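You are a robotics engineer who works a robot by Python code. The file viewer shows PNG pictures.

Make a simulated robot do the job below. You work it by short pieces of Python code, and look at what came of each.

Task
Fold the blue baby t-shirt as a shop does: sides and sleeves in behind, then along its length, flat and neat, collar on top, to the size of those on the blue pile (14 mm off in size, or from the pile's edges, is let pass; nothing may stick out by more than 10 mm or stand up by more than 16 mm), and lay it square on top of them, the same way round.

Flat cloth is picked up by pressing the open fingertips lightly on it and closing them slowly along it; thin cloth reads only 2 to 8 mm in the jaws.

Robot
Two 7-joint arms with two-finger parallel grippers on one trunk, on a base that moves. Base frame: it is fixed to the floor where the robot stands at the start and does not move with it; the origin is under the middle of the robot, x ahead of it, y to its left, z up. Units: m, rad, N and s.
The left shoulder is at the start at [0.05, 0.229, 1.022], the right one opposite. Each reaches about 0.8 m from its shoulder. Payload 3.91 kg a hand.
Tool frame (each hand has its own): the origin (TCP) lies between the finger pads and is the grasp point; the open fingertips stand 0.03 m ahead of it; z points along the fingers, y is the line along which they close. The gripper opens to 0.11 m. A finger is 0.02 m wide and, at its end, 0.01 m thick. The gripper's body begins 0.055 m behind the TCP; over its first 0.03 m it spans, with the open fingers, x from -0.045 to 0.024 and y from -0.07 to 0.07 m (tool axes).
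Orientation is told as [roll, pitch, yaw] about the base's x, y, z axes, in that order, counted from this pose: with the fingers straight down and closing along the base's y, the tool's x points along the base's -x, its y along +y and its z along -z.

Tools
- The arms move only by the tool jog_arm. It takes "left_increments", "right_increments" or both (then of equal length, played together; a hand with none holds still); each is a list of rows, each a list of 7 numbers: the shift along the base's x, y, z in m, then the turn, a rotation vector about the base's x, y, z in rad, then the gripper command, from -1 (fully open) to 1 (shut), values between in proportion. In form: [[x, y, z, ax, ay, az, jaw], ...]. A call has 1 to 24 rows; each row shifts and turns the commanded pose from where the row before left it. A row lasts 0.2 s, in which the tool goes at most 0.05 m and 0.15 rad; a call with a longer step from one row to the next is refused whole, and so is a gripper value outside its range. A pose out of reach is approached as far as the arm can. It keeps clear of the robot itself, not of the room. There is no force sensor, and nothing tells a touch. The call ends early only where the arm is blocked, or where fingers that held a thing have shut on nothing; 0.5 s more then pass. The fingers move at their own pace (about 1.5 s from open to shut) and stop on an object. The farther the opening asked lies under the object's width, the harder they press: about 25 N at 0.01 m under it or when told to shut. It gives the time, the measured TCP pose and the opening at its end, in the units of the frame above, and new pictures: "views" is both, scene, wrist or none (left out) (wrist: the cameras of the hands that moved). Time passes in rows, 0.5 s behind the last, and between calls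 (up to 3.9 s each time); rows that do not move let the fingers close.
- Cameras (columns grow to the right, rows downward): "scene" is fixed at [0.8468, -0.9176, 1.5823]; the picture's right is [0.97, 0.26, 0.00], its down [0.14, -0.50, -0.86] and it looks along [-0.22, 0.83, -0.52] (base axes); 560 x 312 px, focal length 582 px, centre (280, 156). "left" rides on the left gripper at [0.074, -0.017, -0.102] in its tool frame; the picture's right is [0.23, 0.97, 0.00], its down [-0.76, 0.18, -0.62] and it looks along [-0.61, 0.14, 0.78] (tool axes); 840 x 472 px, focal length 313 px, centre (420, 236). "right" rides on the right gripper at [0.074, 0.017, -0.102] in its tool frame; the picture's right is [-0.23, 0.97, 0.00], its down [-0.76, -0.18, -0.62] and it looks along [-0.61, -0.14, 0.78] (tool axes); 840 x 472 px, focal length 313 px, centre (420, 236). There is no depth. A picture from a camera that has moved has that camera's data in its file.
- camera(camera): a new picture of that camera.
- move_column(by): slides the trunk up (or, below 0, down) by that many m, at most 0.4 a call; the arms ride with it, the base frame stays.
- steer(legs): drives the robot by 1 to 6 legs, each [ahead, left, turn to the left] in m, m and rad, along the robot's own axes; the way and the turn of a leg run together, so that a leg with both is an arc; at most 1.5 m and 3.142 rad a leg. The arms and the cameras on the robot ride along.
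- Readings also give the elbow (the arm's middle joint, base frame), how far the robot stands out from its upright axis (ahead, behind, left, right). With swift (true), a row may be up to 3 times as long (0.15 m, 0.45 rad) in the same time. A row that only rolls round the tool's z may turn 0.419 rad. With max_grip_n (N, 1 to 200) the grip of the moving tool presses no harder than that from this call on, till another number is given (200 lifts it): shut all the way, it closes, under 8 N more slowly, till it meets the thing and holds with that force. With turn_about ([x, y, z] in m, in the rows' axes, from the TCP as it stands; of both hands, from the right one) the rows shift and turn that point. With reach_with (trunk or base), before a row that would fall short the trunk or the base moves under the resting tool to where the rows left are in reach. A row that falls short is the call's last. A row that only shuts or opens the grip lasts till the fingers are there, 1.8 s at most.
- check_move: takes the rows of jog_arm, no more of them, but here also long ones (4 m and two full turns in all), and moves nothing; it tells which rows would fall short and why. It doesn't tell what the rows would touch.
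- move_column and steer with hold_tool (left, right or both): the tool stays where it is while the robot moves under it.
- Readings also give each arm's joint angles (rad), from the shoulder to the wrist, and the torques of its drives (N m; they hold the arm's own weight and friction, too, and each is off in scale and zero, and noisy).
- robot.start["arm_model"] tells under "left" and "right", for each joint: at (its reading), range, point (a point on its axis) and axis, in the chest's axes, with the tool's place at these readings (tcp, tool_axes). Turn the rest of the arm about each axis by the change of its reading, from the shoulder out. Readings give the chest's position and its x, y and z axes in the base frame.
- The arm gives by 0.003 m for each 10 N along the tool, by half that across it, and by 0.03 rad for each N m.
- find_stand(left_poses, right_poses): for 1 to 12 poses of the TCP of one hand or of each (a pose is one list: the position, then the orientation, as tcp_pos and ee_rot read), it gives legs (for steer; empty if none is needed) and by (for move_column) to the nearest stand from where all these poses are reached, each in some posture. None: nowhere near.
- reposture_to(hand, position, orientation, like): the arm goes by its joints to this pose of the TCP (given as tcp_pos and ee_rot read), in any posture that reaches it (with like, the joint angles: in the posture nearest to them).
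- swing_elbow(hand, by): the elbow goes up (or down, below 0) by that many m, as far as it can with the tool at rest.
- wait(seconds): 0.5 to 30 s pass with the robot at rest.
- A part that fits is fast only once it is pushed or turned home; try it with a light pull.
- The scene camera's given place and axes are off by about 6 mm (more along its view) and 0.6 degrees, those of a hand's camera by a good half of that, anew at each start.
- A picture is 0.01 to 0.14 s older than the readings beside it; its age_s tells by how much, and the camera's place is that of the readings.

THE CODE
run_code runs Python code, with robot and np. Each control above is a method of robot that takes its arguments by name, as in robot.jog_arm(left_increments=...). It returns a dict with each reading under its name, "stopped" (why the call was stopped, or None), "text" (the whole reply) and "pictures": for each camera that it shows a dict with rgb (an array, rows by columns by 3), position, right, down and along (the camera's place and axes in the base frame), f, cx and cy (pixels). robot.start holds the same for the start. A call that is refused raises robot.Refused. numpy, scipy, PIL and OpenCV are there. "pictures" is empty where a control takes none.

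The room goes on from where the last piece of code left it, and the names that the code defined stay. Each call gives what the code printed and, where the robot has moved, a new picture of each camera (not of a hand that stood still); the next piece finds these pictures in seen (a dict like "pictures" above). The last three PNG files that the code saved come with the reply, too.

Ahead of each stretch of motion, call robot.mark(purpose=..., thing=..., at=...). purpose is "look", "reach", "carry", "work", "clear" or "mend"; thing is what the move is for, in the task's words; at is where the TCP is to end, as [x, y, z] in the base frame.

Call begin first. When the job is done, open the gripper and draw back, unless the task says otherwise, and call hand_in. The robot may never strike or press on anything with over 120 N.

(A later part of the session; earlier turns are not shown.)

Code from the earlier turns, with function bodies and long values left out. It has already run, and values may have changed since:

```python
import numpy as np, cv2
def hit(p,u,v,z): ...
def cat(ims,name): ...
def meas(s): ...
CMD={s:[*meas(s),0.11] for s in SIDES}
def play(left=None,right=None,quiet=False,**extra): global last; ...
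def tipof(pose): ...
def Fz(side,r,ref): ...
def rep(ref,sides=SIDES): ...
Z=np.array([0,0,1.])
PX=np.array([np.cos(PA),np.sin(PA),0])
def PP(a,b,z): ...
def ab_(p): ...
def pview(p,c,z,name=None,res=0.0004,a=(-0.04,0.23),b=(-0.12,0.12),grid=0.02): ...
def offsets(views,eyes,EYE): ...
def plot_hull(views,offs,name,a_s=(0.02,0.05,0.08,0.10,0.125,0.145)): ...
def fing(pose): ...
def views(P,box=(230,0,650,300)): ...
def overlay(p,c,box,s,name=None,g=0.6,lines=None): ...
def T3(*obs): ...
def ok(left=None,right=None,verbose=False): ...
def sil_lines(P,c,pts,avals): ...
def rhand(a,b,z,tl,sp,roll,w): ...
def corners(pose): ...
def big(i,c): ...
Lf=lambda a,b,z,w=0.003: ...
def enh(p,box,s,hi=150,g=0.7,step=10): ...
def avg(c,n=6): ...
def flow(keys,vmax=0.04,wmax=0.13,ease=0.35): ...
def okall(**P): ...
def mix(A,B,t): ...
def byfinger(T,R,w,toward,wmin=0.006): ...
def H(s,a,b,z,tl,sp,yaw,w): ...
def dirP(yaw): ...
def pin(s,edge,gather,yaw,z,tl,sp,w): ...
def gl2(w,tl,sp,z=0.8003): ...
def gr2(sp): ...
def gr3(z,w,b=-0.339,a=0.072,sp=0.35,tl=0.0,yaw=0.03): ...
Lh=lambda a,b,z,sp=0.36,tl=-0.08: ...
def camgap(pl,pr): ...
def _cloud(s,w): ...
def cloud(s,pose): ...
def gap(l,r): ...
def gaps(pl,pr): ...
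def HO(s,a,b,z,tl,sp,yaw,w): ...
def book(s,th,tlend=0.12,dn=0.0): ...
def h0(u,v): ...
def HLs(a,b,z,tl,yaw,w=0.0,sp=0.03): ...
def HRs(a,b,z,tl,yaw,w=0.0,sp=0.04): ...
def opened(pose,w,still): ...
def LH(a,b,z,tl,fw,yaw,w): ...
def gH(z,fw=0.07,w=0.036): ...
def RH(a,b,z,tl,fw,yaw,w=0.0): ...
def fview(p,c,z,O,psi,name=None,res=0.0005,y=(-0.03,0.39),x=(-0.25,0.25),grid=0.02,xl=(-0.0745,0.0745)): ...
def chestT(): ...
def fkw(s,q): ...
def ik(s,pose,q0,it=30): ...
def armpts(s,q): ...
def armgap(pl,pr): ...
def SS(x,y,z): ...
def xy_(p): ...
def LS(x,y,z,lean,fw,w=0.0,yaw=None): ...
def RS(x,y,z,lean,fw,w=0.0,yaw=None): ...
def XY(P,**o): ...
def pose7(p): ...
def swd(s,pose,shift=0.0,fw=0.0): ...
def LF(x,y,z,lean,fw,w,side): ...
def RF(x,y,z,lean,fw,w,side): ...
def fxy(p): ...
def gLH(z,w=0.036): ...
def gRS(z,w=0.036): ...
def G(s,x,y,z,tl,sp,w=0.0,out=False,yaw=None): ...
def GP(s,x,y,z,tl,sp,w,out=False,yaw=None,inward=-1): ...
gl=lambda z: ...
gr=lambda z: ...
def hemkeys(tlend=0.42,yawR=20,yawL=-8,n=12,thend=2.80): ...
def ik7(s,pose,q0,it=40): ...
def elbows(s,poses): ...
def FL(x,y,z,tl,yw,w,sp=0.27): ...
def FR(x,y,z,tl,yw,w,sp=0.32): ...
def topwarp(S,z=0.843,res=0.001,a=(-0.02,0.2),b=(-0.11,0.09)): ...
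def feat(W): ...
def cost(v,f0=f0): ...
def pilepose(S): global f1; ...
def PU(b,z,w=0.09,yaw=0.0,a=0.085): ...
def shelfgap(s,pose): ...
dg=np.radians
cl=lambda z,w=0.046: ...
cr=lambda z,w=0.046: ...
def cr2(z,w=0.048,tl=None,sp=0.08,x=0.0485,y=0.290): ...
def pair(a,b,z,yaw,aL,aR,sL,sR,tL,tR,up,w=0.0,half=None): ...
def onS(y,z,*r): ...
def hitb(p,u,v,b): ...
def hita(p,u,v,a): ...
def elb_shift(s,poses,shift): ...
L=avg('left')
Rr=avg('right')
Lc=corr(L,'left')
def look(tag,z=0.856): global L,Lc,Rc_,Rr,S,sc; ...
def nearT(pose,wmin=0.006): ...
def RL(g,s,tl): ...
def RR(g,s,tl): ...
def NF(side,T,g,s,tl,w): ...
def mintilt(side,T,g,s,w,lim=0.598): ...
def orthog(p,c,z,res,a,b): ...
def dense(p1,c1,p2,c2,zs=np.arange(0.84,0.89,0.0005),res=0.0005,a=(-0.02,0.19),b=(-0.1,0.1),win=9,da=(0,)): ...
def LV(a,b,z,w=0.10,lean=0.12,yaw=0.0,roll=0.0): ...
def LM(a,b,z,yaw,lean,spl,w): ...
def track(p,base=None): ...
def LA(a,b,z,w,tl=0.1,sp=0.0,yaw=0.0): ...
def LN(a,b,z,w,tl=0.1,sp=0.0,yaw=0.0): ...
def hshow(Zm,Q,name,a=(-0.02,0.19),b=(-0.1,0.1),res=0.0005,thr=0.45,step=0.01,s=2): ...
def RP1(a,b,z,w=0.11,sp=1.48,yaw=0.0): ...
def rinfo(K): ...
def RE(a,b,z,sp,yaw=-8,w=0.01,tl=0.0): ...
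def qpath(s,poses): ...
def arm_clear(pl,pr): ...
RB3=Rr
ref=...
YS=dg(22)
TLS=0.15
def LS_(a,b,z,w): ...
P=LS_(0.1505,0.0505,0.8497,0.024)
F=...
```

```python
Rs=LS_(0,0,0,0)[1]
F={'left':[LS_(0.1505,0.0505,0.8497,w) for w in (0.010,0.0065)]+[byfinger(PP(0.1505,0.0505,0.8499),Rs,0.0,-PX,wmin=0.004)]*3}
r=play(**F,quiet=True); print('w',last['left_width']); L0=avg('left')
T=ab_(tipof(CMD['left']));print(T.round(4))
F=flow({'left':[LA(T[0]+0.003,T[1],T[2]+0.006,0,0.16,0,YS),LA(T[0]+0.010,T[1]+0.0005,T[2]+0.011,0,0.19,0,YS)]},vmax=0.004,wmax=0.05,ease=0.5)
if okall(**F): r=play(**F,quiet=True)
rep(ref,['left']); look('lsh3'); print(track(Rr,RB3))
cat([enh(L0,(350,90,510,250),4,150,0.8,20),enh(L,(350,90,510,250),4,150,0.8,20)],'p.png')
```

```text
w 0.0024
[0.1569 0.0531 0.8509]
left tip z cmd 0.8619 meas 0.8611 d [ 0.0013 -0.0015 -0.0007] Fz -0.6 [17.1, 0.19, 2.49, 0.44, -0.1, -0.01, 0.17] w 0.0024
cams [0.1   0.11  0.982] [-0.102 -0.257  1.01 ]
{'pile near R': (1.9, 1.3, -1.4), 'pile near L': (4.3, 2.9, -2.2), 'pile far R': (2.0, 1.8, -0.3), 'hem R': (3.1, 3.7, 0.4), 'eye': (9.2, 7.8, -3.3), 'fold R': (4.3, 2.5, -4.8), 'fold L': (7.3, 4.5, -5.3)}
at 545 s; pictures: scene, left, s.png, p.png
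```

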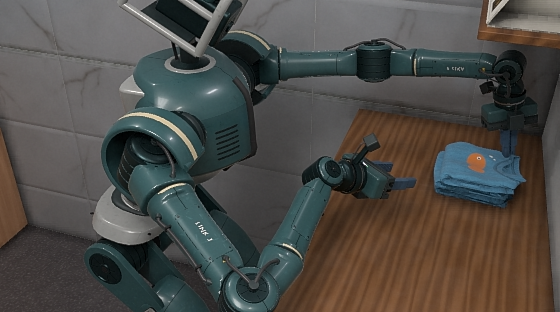

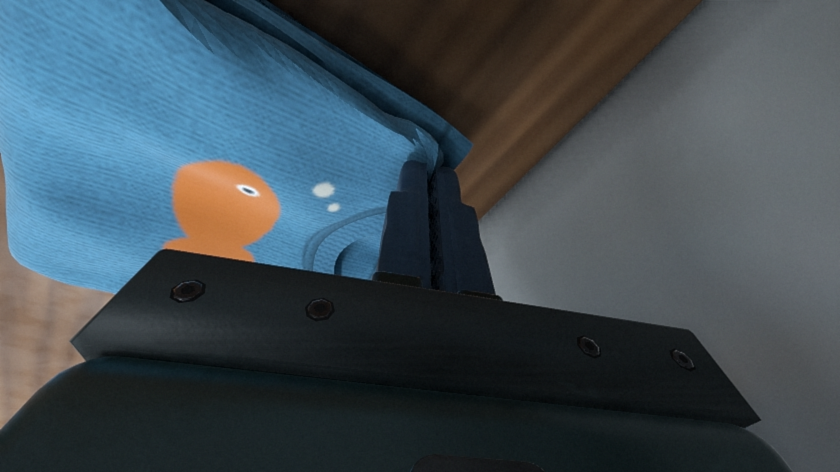

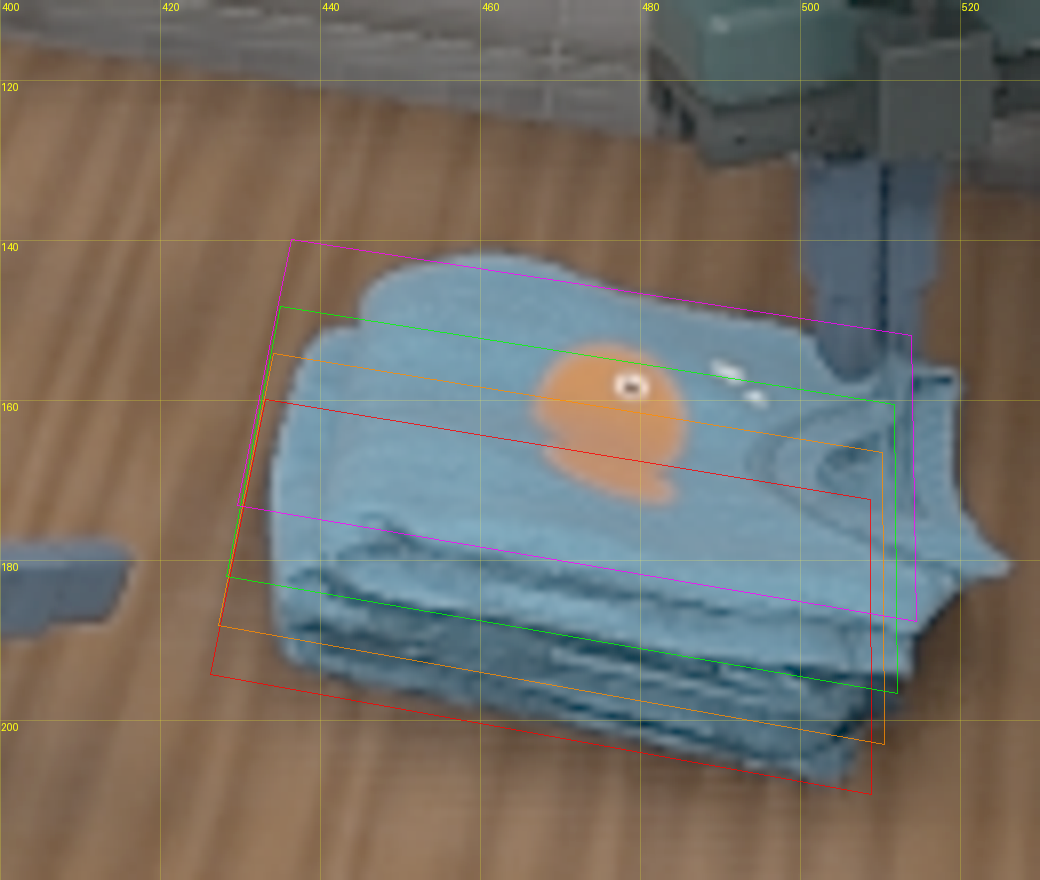

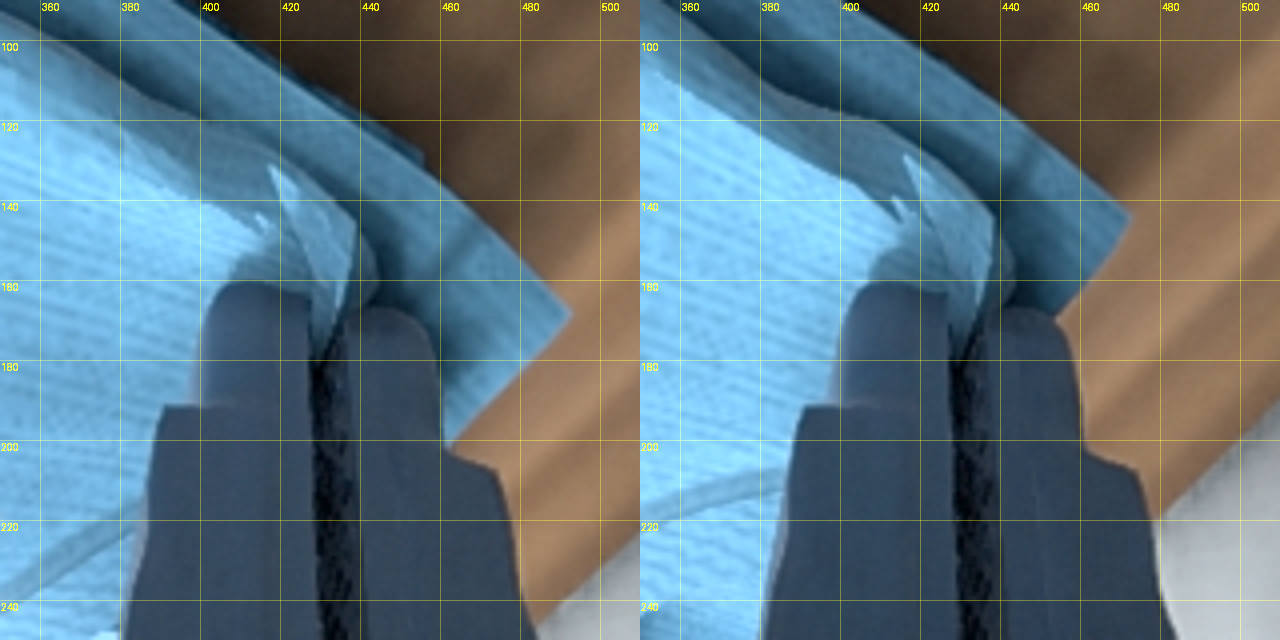

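```python
Pd=LA(T[0]+0.0105,T[1]+0.001,0.855,0,0.2,0,YS)
F=flow({'left':[Pd]},vmax=0.004,wmax=0.1,ease=0.7)
Tn=nearT(Pd,0.003); Rd=Pd[1]; Rd2=LA(0,0,0,0,0.25,0,YS)[1]
op=[byfinger(Tn,Rd,0.010,-PX)]*2+[byfinger(Tn+PX*0.001+Z*0.001,Rd,0.018,-PX),byfinger(Tn+PX*0.002+Z*0.006,mix(Pd,[Pd[0],Rd2,0],0.5)[1],0.024,-PX),byfinger(Tn+PX*0.002+Z*0.017,Rd2,0.024,-PX),byfinger(Tn-PX*0.002+Z*0.026,Rd2,0.024,-PX)]
F['left']+=op
print(np.round([swd('left',p) for p in F['left']],3),min(shelfgap('left',p) for p in F['left']))
if okall(**F):
    r=play(**F); look('rel_lsh',0.856); print(track(Rr,RB3))
    enh(L,(200,20,540,290),4,150,0.8,20).save('l.png')
```

```text
[0.596 0.595 0.599 0.599 0.603 0.602 0.598 0.595] 0.02540969164637752
t 551.5 stopped None base [0.3658, 0.0837, -0.064] chest [0.363, 0.0855, 1.0218] out [0.73, 0.3, 0.38, 0.45]
left [1.0644, 0.3322, 0.9118] [0.232, -0.088, -1.26] w 0.0245 elb [0.7268, 0.3891, 1.046]
   q [1.641, 0.377, -1.368, 0.576, -1.78, 1.506, 2.14] tau [16.82, 0.05, 2.76, 0.27, -0.08, 0.04, 0.15]
right [0.8134, 0.1034, 0.9087] [0.023, 1.251, -2.299] w 0.0598 elb [0.635, -0.3202, 0.9191]
   q [1.161, 0.6, -1.337, 2.176, -2.751, 0.801, 0.934] tau [7.84, -0.35, 9.17, 2.88, -0.37, -0.31, -0.03]
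left meas-cmd [ 0.001  -0.0016 -0.001 ] [ 0.004  0.002 -0.005]
cams [0.101 0.114 1.   ] [-0.102 -0.257  1.01 ]
{'pile near R': (1.9, 1.3, -1.4), 'pile near L': (4.3, 2.9, -2.2), 'pile far R': (2.0, 1.8, -0.3), 'hem R': (3.6, 3.8, -0.2), 'eye': (8.3, 7.3, -2.6), 'fold R': (3.8, 2.8, -3.5), 'fold L': (6.8, 4.4, -4.7)}
at 551 s; pictures: scene, left, s.png, p.png, l.png
```

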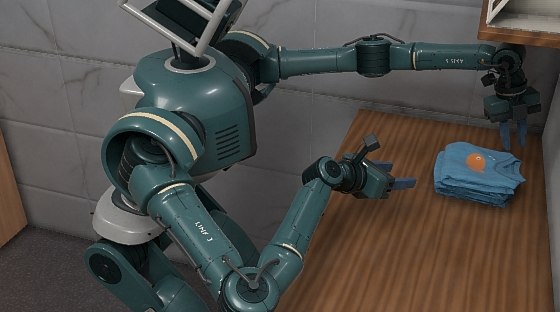

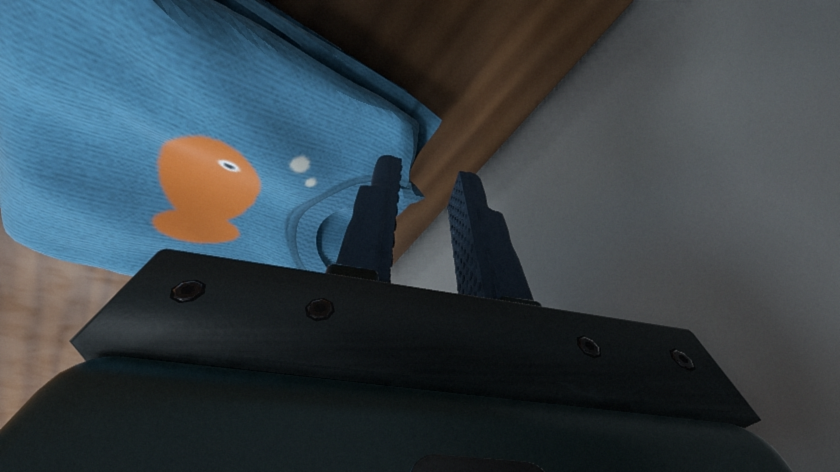

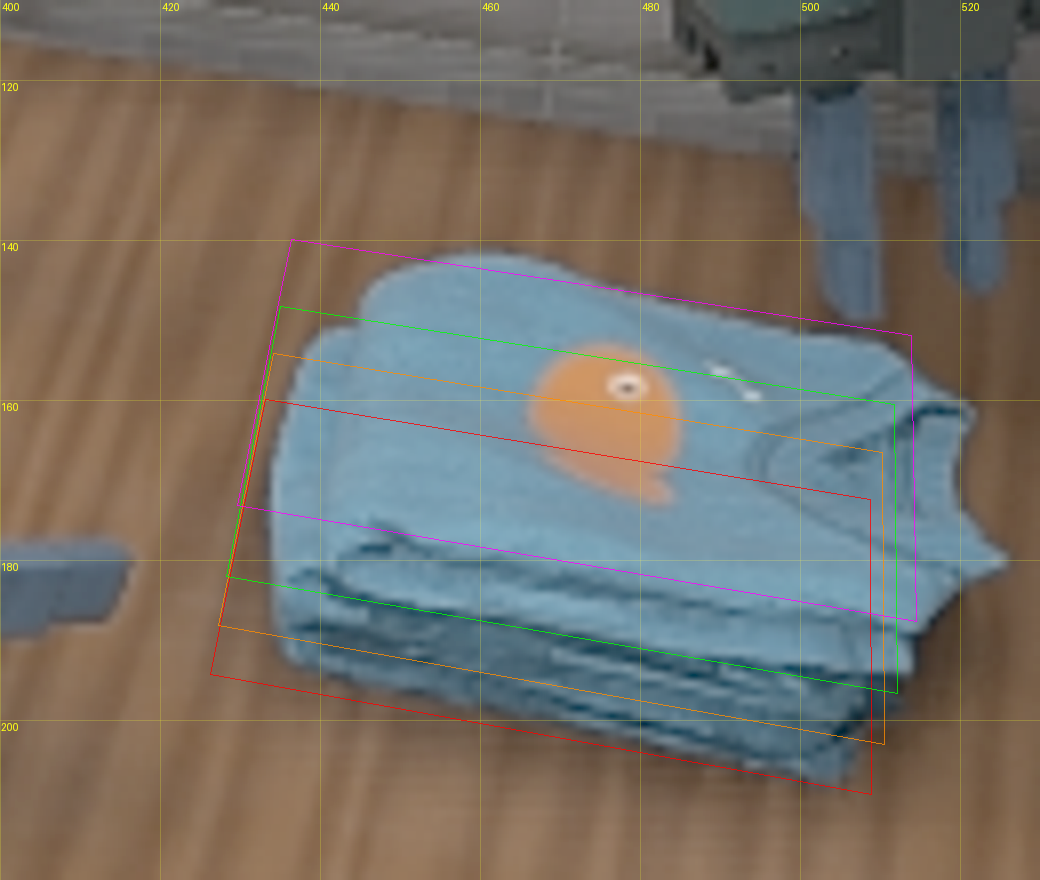

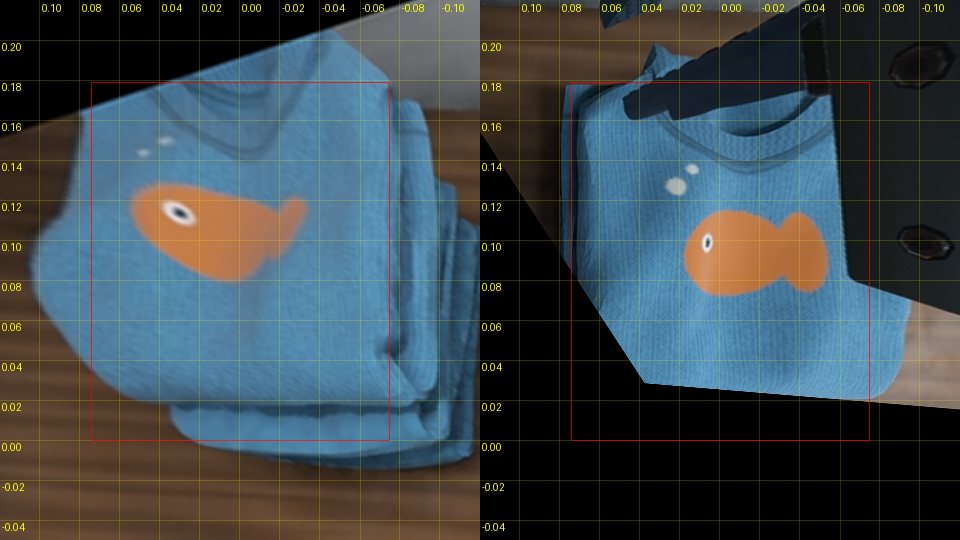

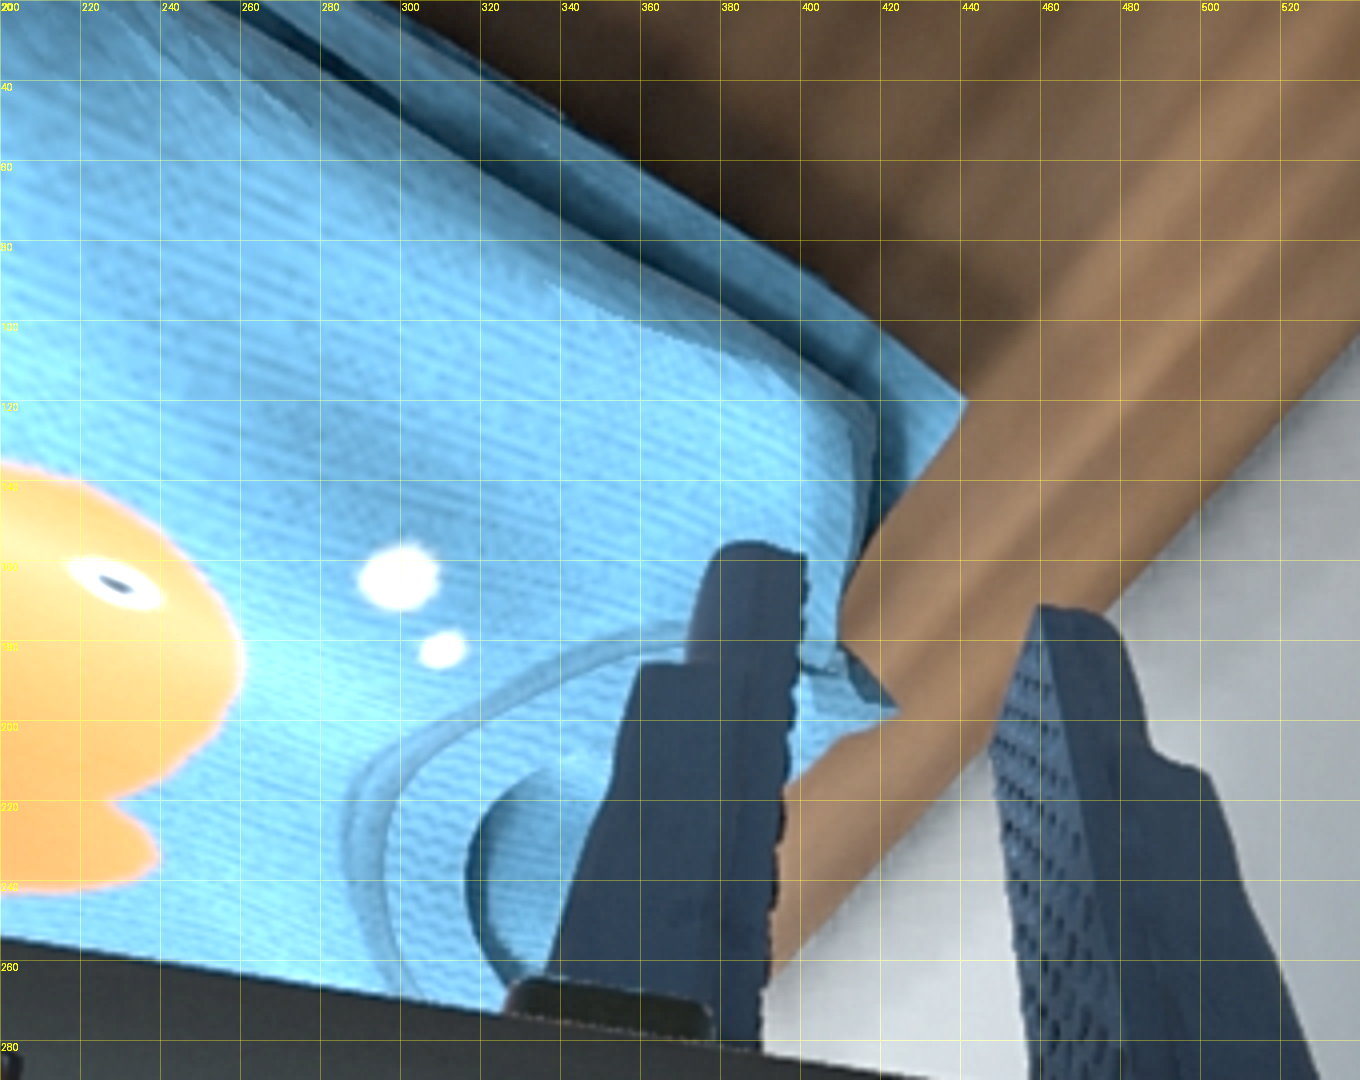

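```python
robot.mark(purpose='reach',thing='fold of the blue baby t-shirt, to draw it square onto the pile',at=[float(x) for x in LA(0.03,0,0.846,0.03,0.2)[0]])
P1=LA(0.115,0.02,0.888,0.028,0.18,-0.22,dg(8))
P2=LN(0.012,-0.002,0.884,0.03,0.12,-0.1)
F=flow({'left':[P1]},vmax=0.022,wmax=0.09,ease=0.6)
print(min(shelfgap('left',p) for p in F['left']),np.round([min(f[2] for f in fing(p)) for p in F['left']],3))
if okall(**F) and min(shelfgap('left',p) for p in F['left'])>0.015:
    r=play(**F,quiet=True); La=avg('left')
    F=flow({'left':[P2]},vmax=0.022,wmax=0.09,ease=0.6)
    print(min(shelfgap('left',p) for p in F['left']),np.round([min(f[2] for f in fing(p)) for p in F['left']],3),elbows('left',F['left'])[-1],min(gap(p,CMD['right']) for p in F['left']))
    if okall(**F) and min(shelfgap('left',p) for p in F['left'])>0.015 and min(gap(p,CMD['right']) for p in F['left'])>0.03:
        r=play(**F); look('hoverfold',0.858)
        Z1,Q1=dense(La,'left',L,'left',a=(0.0,0.21),da=(-0.001,0,0.001),win=6);hshow(Z1,Q1,'h1.png',a=(0.0,0.21))
        cat([pview(La,'left',0.856,None,res=0.0004,a=(-0.02,0.22),b=(-0.11,0.11)),pview(L,'left',0.856,None,res=0.0004,a=(-0.02,0.22),b=(-0.11,0.11))],'p.png')
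```

```text
0.022199542336551747 [0.88  0.882 0.883 0.884]
0.02130994022213839 [0.884 0.884 0.884 0.884] [-0.211  0.174  1.04   2.353  1.466] 0.09707783180097483
t 554.0 stopped None base [0.3658, 0.0837, -0.064] chest [0.363, 0.0855, 1.0218] out [0.6, 0.3, 0.47, 0.45]
left [0.9217, 0.2776, 0.9149] [0.119, 0.107, -1.623] w 0.0304 elb [0.6931, 0.4699, 1.0391]
   q [1.625, 0.66, -1.395, 1.459, -1.712, 1.775, 2.346] tau [14.89, -0.57, 5.44, -1.18, -0.14, 0.35, 0.12]
right [0.8135, 0.1033, 0.9087] [0.023, 1.251, -2.299] w 0.0598 elb [0.635, -0.3202, 0.9191]
   q [1.161, 0.6, -1.337, 2.176, -2.751, 0.799, 0.934] tau [7.85, -0.69, 9.31, 2.89, -0.35, -0.34, 0.04]
left meas-cmd [ 0.0008 -0.0013 -0.0011] [ 0.008  0.001 -0.006]
cams [-0.002  0.053  1.02 ] [-0.102 -0.257  1.01 ]
at 554 s; pictures: scene, left, s.png, h1.png, p.png
```

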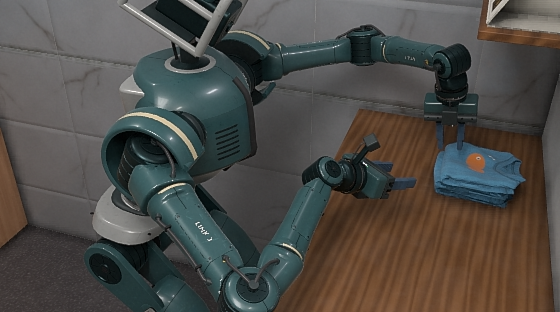

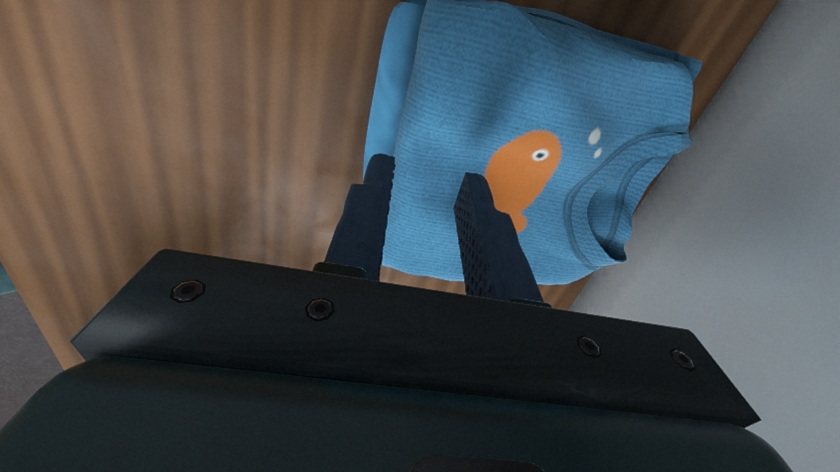

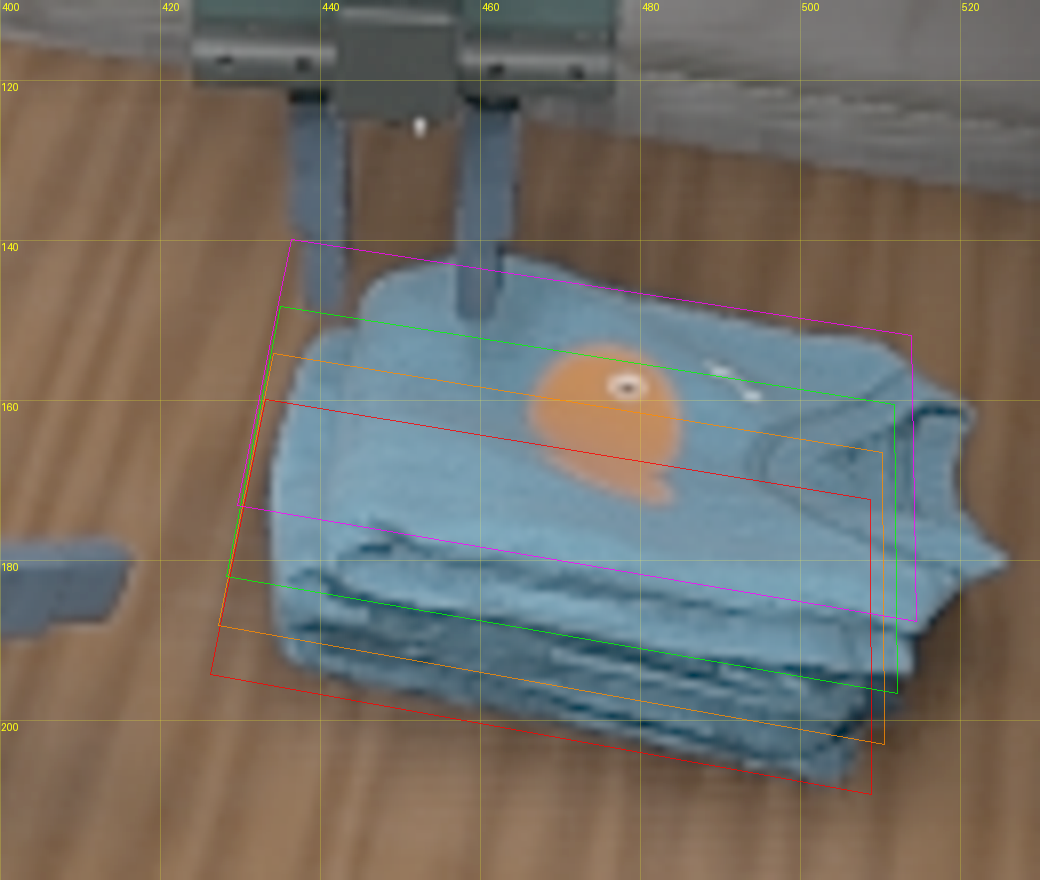

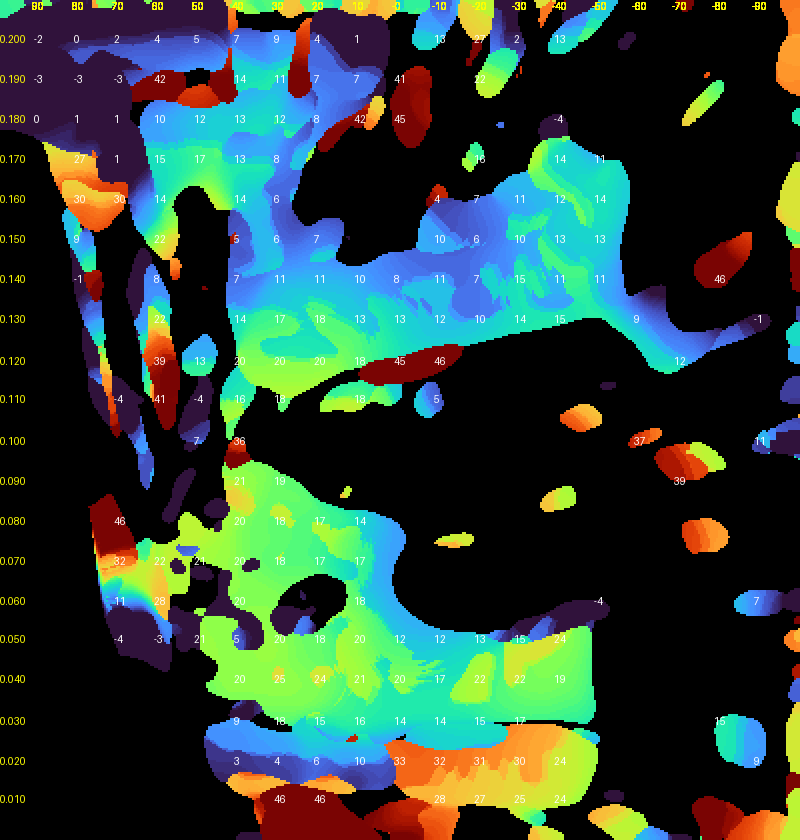

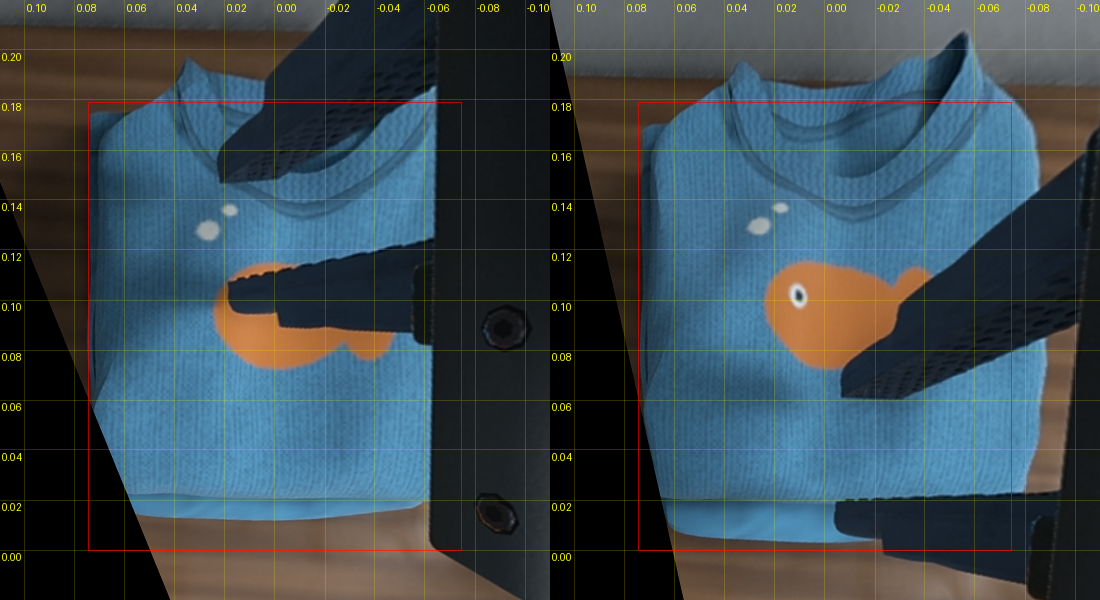

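```python
TLF=0.1; RF_=LA(0,0,0,0,TLF)[1]
def LFar(a,b,z,w,wmin=0.006): return byfinger(PP(a,b,z),RF_,w,PX,wmin)
P=LFar(0.0465,-0.002,0.8462,0.026);print(fing(P))
RB4=Rr; TR={'pile near R':((419,149),0.81),'pile near L':((333,91),0.825),'pile far R':((525,77),0.81),'hem R':((536,29),0.853),'eye':((409,30),0.866),'fold R':((425,111),0.856),'fold L':((332,67),0.852)}
F=flow({'left':[LFar(0.0465,-0.002,0.864,0.026),P]},vmax=0.01,wmax=0.1,ease=0.9)
if okall(**F):
    ref=last; r=play(**F,quiet=True); L0=avg('left'); rep(ref,['left'])
    if Fz('left',last,ref)<4:
        r=play(left=[LFar(0.0465,-0.002,0.8462,w) for w in (0.0225,0.019,0.0155)],quiet=True); rep(ref,['left'])
    look('fold1'); print(track(Rr,RB4))
    cat([enh(L0,(340,80,520,260),4,170,0.8,20),enh(L,(340,80,520,260),4,170,0.8,20)],'p.png'); enh(Rr,(290,0,550,170),4,200,0.8,20).save('r.png')
```

```text
[array([ 0.0107, -0.002 ,  0.8426]), array([ 0.0465, -0.002 ,  0.8462])]
left tip z cmd 0.8444 meas 0.8439 d [ 0.0009 -0.002  -0.0005] Fz 2.6 [13.31, 0.51, 4.72, -0.33, -0.14, 0.22, 0.15] w 0.0276
left tip z cmd 0.8449 meas 0.8449 d [ 0.0004 -0.0015  0.    ] Fz 1.1 [14.19, -0.17, 5.1, -1.0, -0.21, 0.13, 0.06] w 0.0157
cams [0.003 0.066 0.974] [-0.102 -0.257  1.01 ]
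{'pile near R': (0.4, 0.5, 0.0), 'pile near L': (0.3, 0.4, 0.2), 'pile far R': (0.2, 0.3, 0.1), 'hem R': (0.0, 0.1, 0.1), 'eye': (-2.2, -0.3, 3.1), 'fold R': (-0.7, -1.8, -1.0), 'fold L': (-1.1, -2.3, -1.7)}
at 557 s; pictures: scene, left, s.png, p.png, r.png
```

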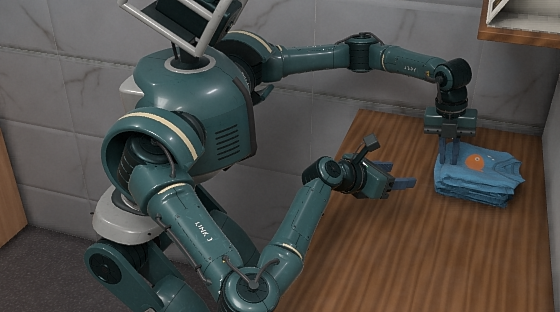

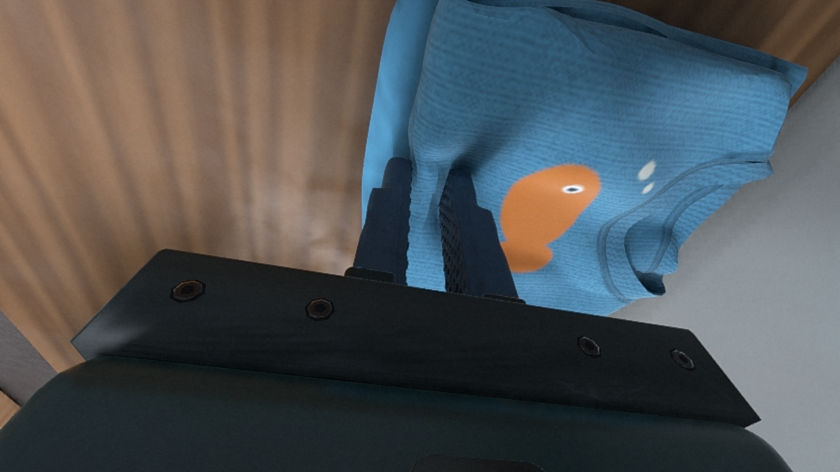

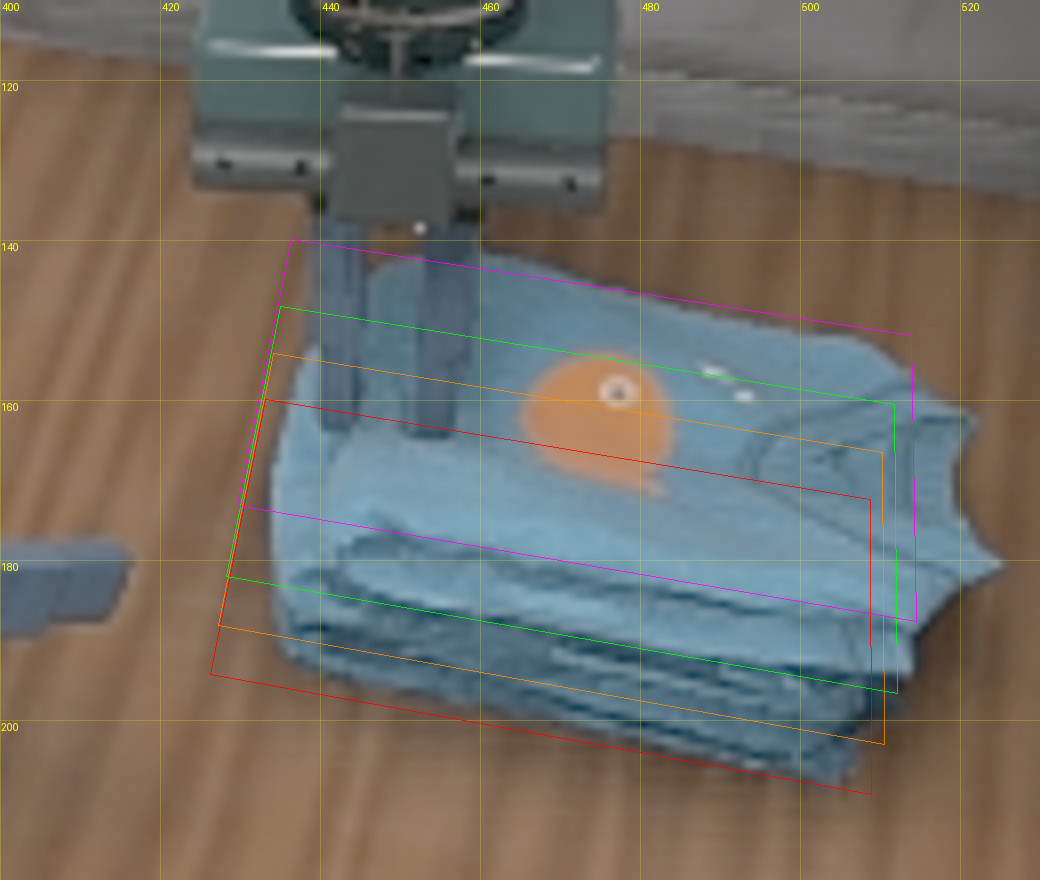

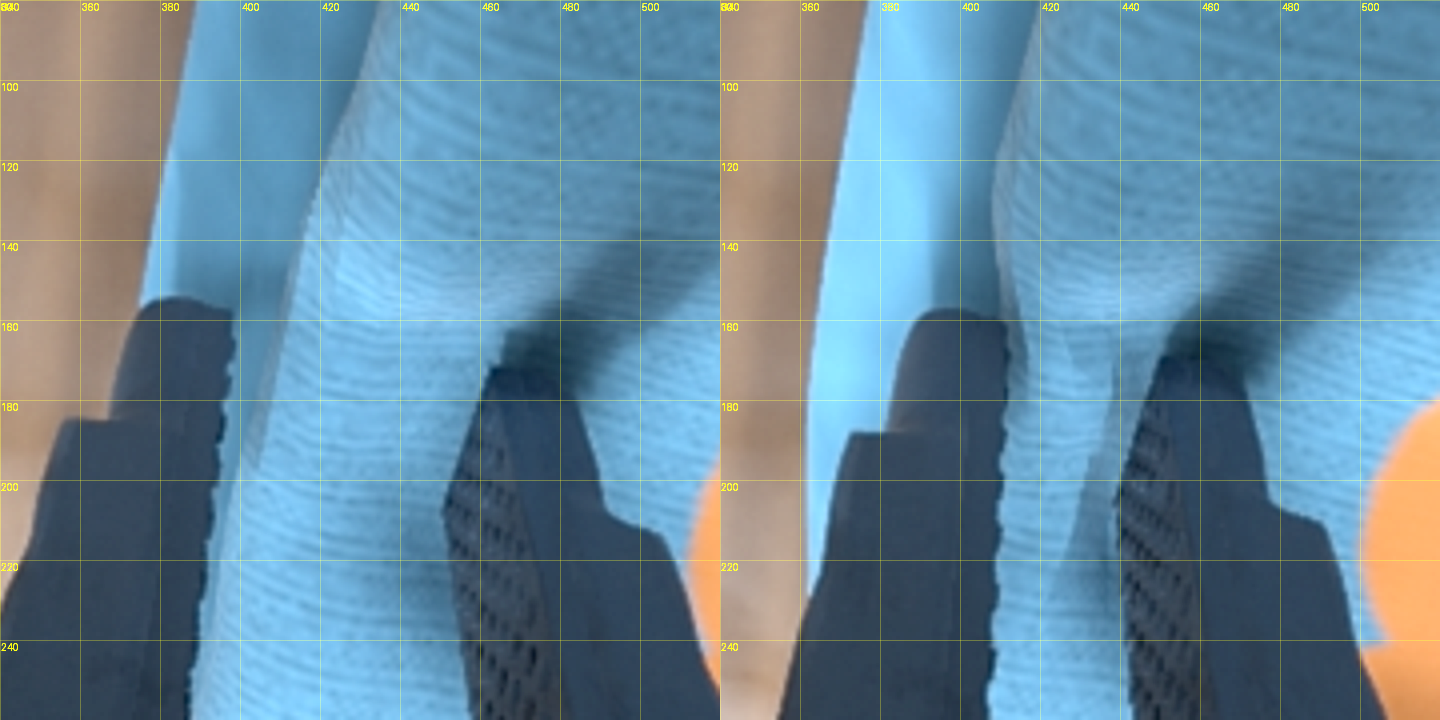

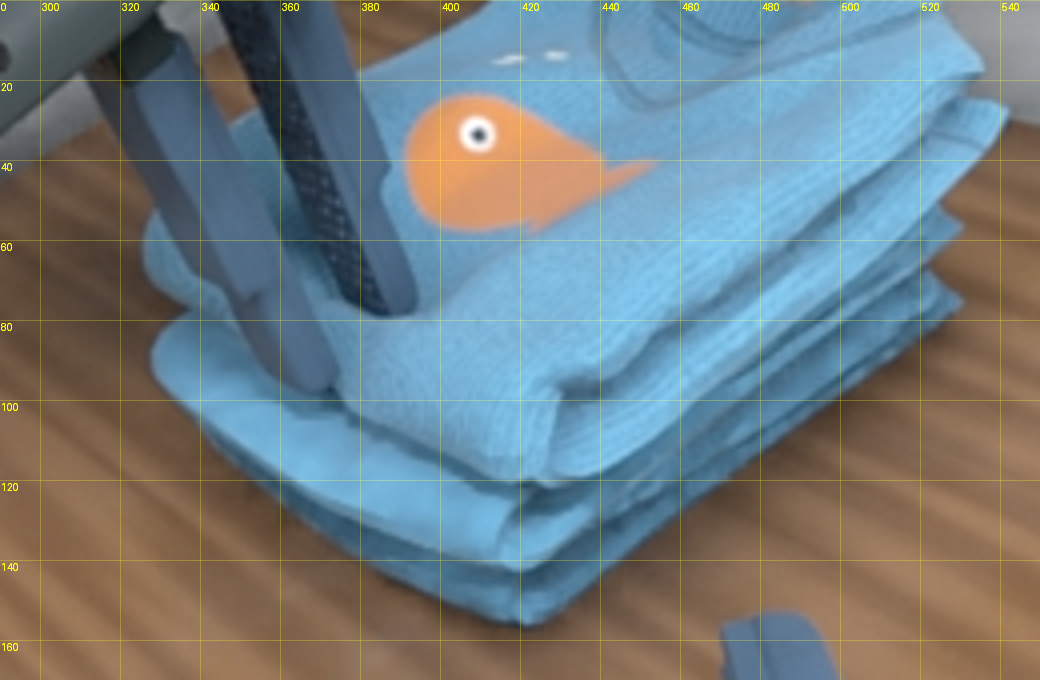

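```python
F={'left':[LFar(0.0465,-0.002,0.8462,w) for w in (0.012,0.0085)]+[LFar(0.0465,-0.002,0.8462,0.0,0.005)]*3}
r=play(**F,quiet=True); print('w',last['left_width']); L0=avg('left'); print(track(avg('right'),RB4))
T=ab_(tipof(CMD['left']));print(T.round(4))
robot.mark(purpose='carry',thing='folded blue baby t-shirt, drawn square onto the pile',at=[float(x) for x in LA(T[0]-0.017,T[1]+0.003,T[2]+0.003,0,TLF)[0]])
F=flow({'left':[LA(T[0]-0.002,T[1]+0.0003,T[2]+0.005,0,TLF),LA(T[0]-0.011,T[1]+0.002,T[2]+0.006,0,TLF)]},vmax=0.004,wmax=0.05,ease=0.5)
if okall(**F) and last['left_width']>0.001: r=play(**F,quiet=True)
rep(ref,['left']); look('fold2'); print(track(Rr,RB4))
cat([pview(L0,'left',0.852,None,res=0.0004,a=(-0.02,0.22),b=(-0.1,0.1)),pview(L,'left',0.852,None,res=0.0004,a=(-0.02,0.22),b=(-0.1,0.1))],'p.png'); enh(Rr,(290,0,550,170),4,200,0.8,20).save('r.png')
```

```text
w 0.0035
{'pile near R': (0.5, 0.5, -0.1), 'pile near L': (0.6, 0.5, -0.2), 'pile far R': (0.1, 0.2, 0.1), 'hem R': (0.1, 0.2, 0.1), 'eye': (-3.8, -1.2, 4.2), 'fold R': (-2.4, -4.8, -1.8), 'fold L': (1.1, -1.3, -3.7)}
[ 0.039  -0.002   0.8455]
left tip z cmd 0.8515 meas 0.8508 d [ 0.0011 -0.0019 -0.0006] Fz 1.4 [13.63, 0.55, 5.34, -0.39, -0.01, 0.3, 0.11] w 0.0035
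cams [-0.002  0.068  0.98 ] [-0.102 -0.257  1.01 ]
{'pile near R': (0.3, 0.1, -0.4), 'pile near L': (0.4, 0.2, -0.3), 'pile far R': (0.1, -0.0, -0.1), 'hem R': (-1.0, -1.6, -0.6), 'eye': (-12.9, -7.7, 9.1), 'fold R': (-7.2, -8.6, 2.3), 'fold L': (-3.6, -4.6, -1.1)}
at 559 s; pictures: scene, left, s.png, p.png, r.png
```

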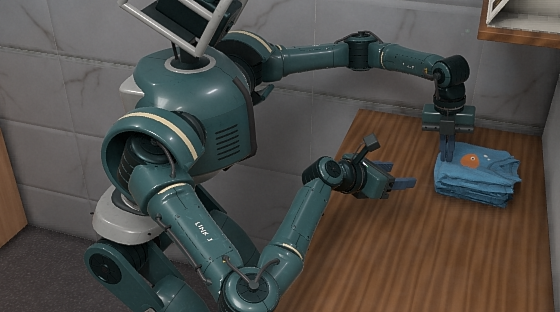

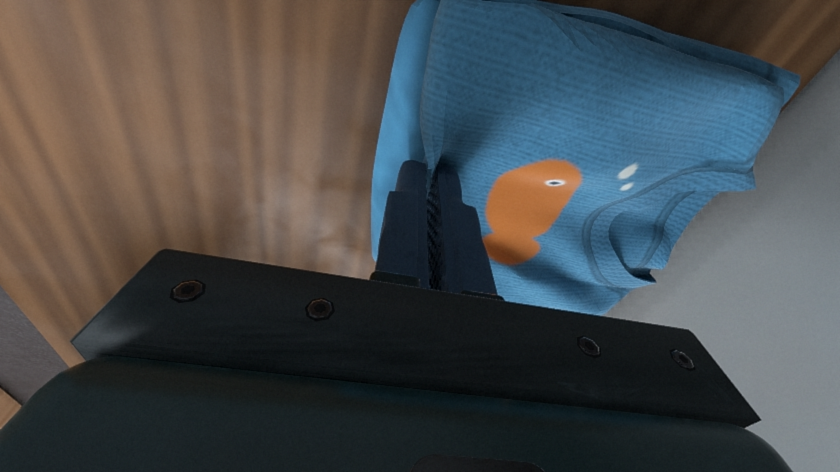

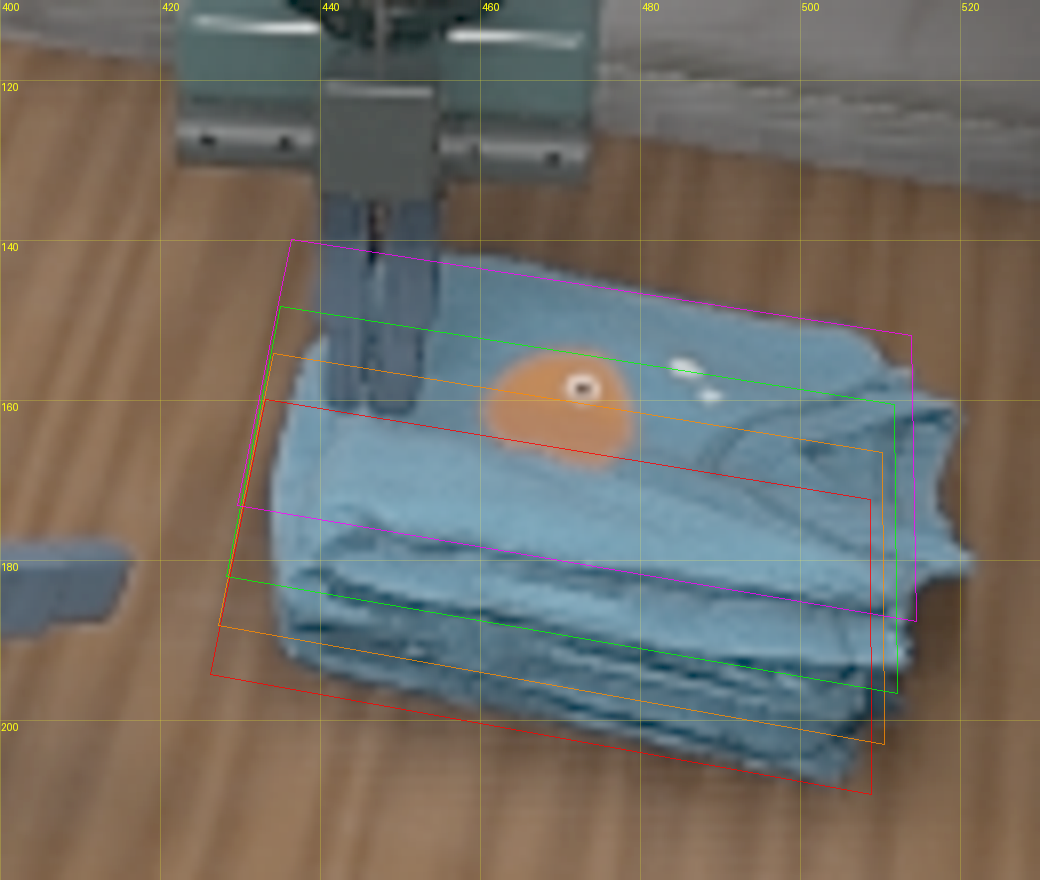

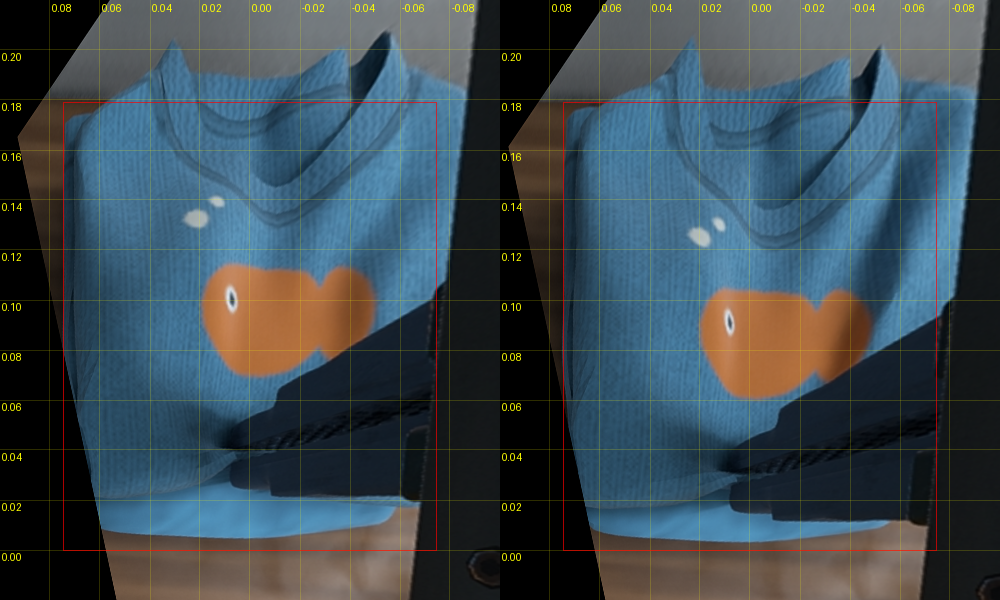

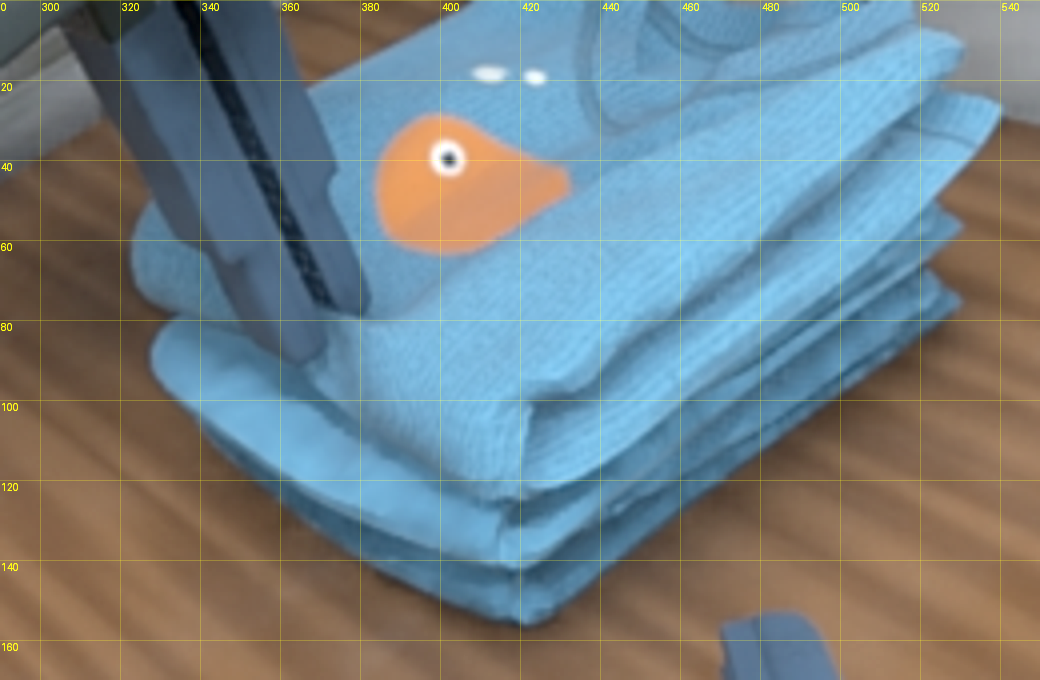

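```python
L0=L
F=flow({'left':[LA(T[0]-0.019,T[1]+0.003,T[2]+0.007,0,TLF)]},vmax=0.004,wmax=0.05,ease=0.5)
if okall(**F): r=play(**F,quiet=True)
rep(ref,['left']); look('fold3'); print(track(Rr,RB4))
cat([pview(L0,'left',0.852,None,res=0.0004,a=(-0.02,0.22),b=(-0.1,0.1)),pview(L,'left',0.852,None,res=0.0004,a=(-0.02,0.22),b=(-0.1,0.1))],'p.png'); enh(Rr,(290,0,550,170),4,200,0.8,20).save('r.png')
```

```text
left tip z cmd 0.8525 meas 0.8516 d [ 0.0012 -0.0018 -0.0008] Fz 1.6 [13.56, 0.15, 5.24, -0.9, -0.1, 0.24, 0.07] w 0.0035
cams [-0.01   0.069  0.981] [-0.102 -0.257  1.01 ]
{'pile near R': (0.4, 0.1, -0.5), 'pile near L': (-0.0, 0.2, 0.3), 'pile far R': (0.1, -0.0, -0.1), 'hem R': (-8.2, -7.3, 2.2), 'eye': (-19.0, -13.7, 9.9), 'fold R': (-13.7, -14.5, 6.5), 'fold L': (-11.9, -10.8, 3.1)}
at 560 s; pictures: scene, left, s.png, p.png, r.png
```

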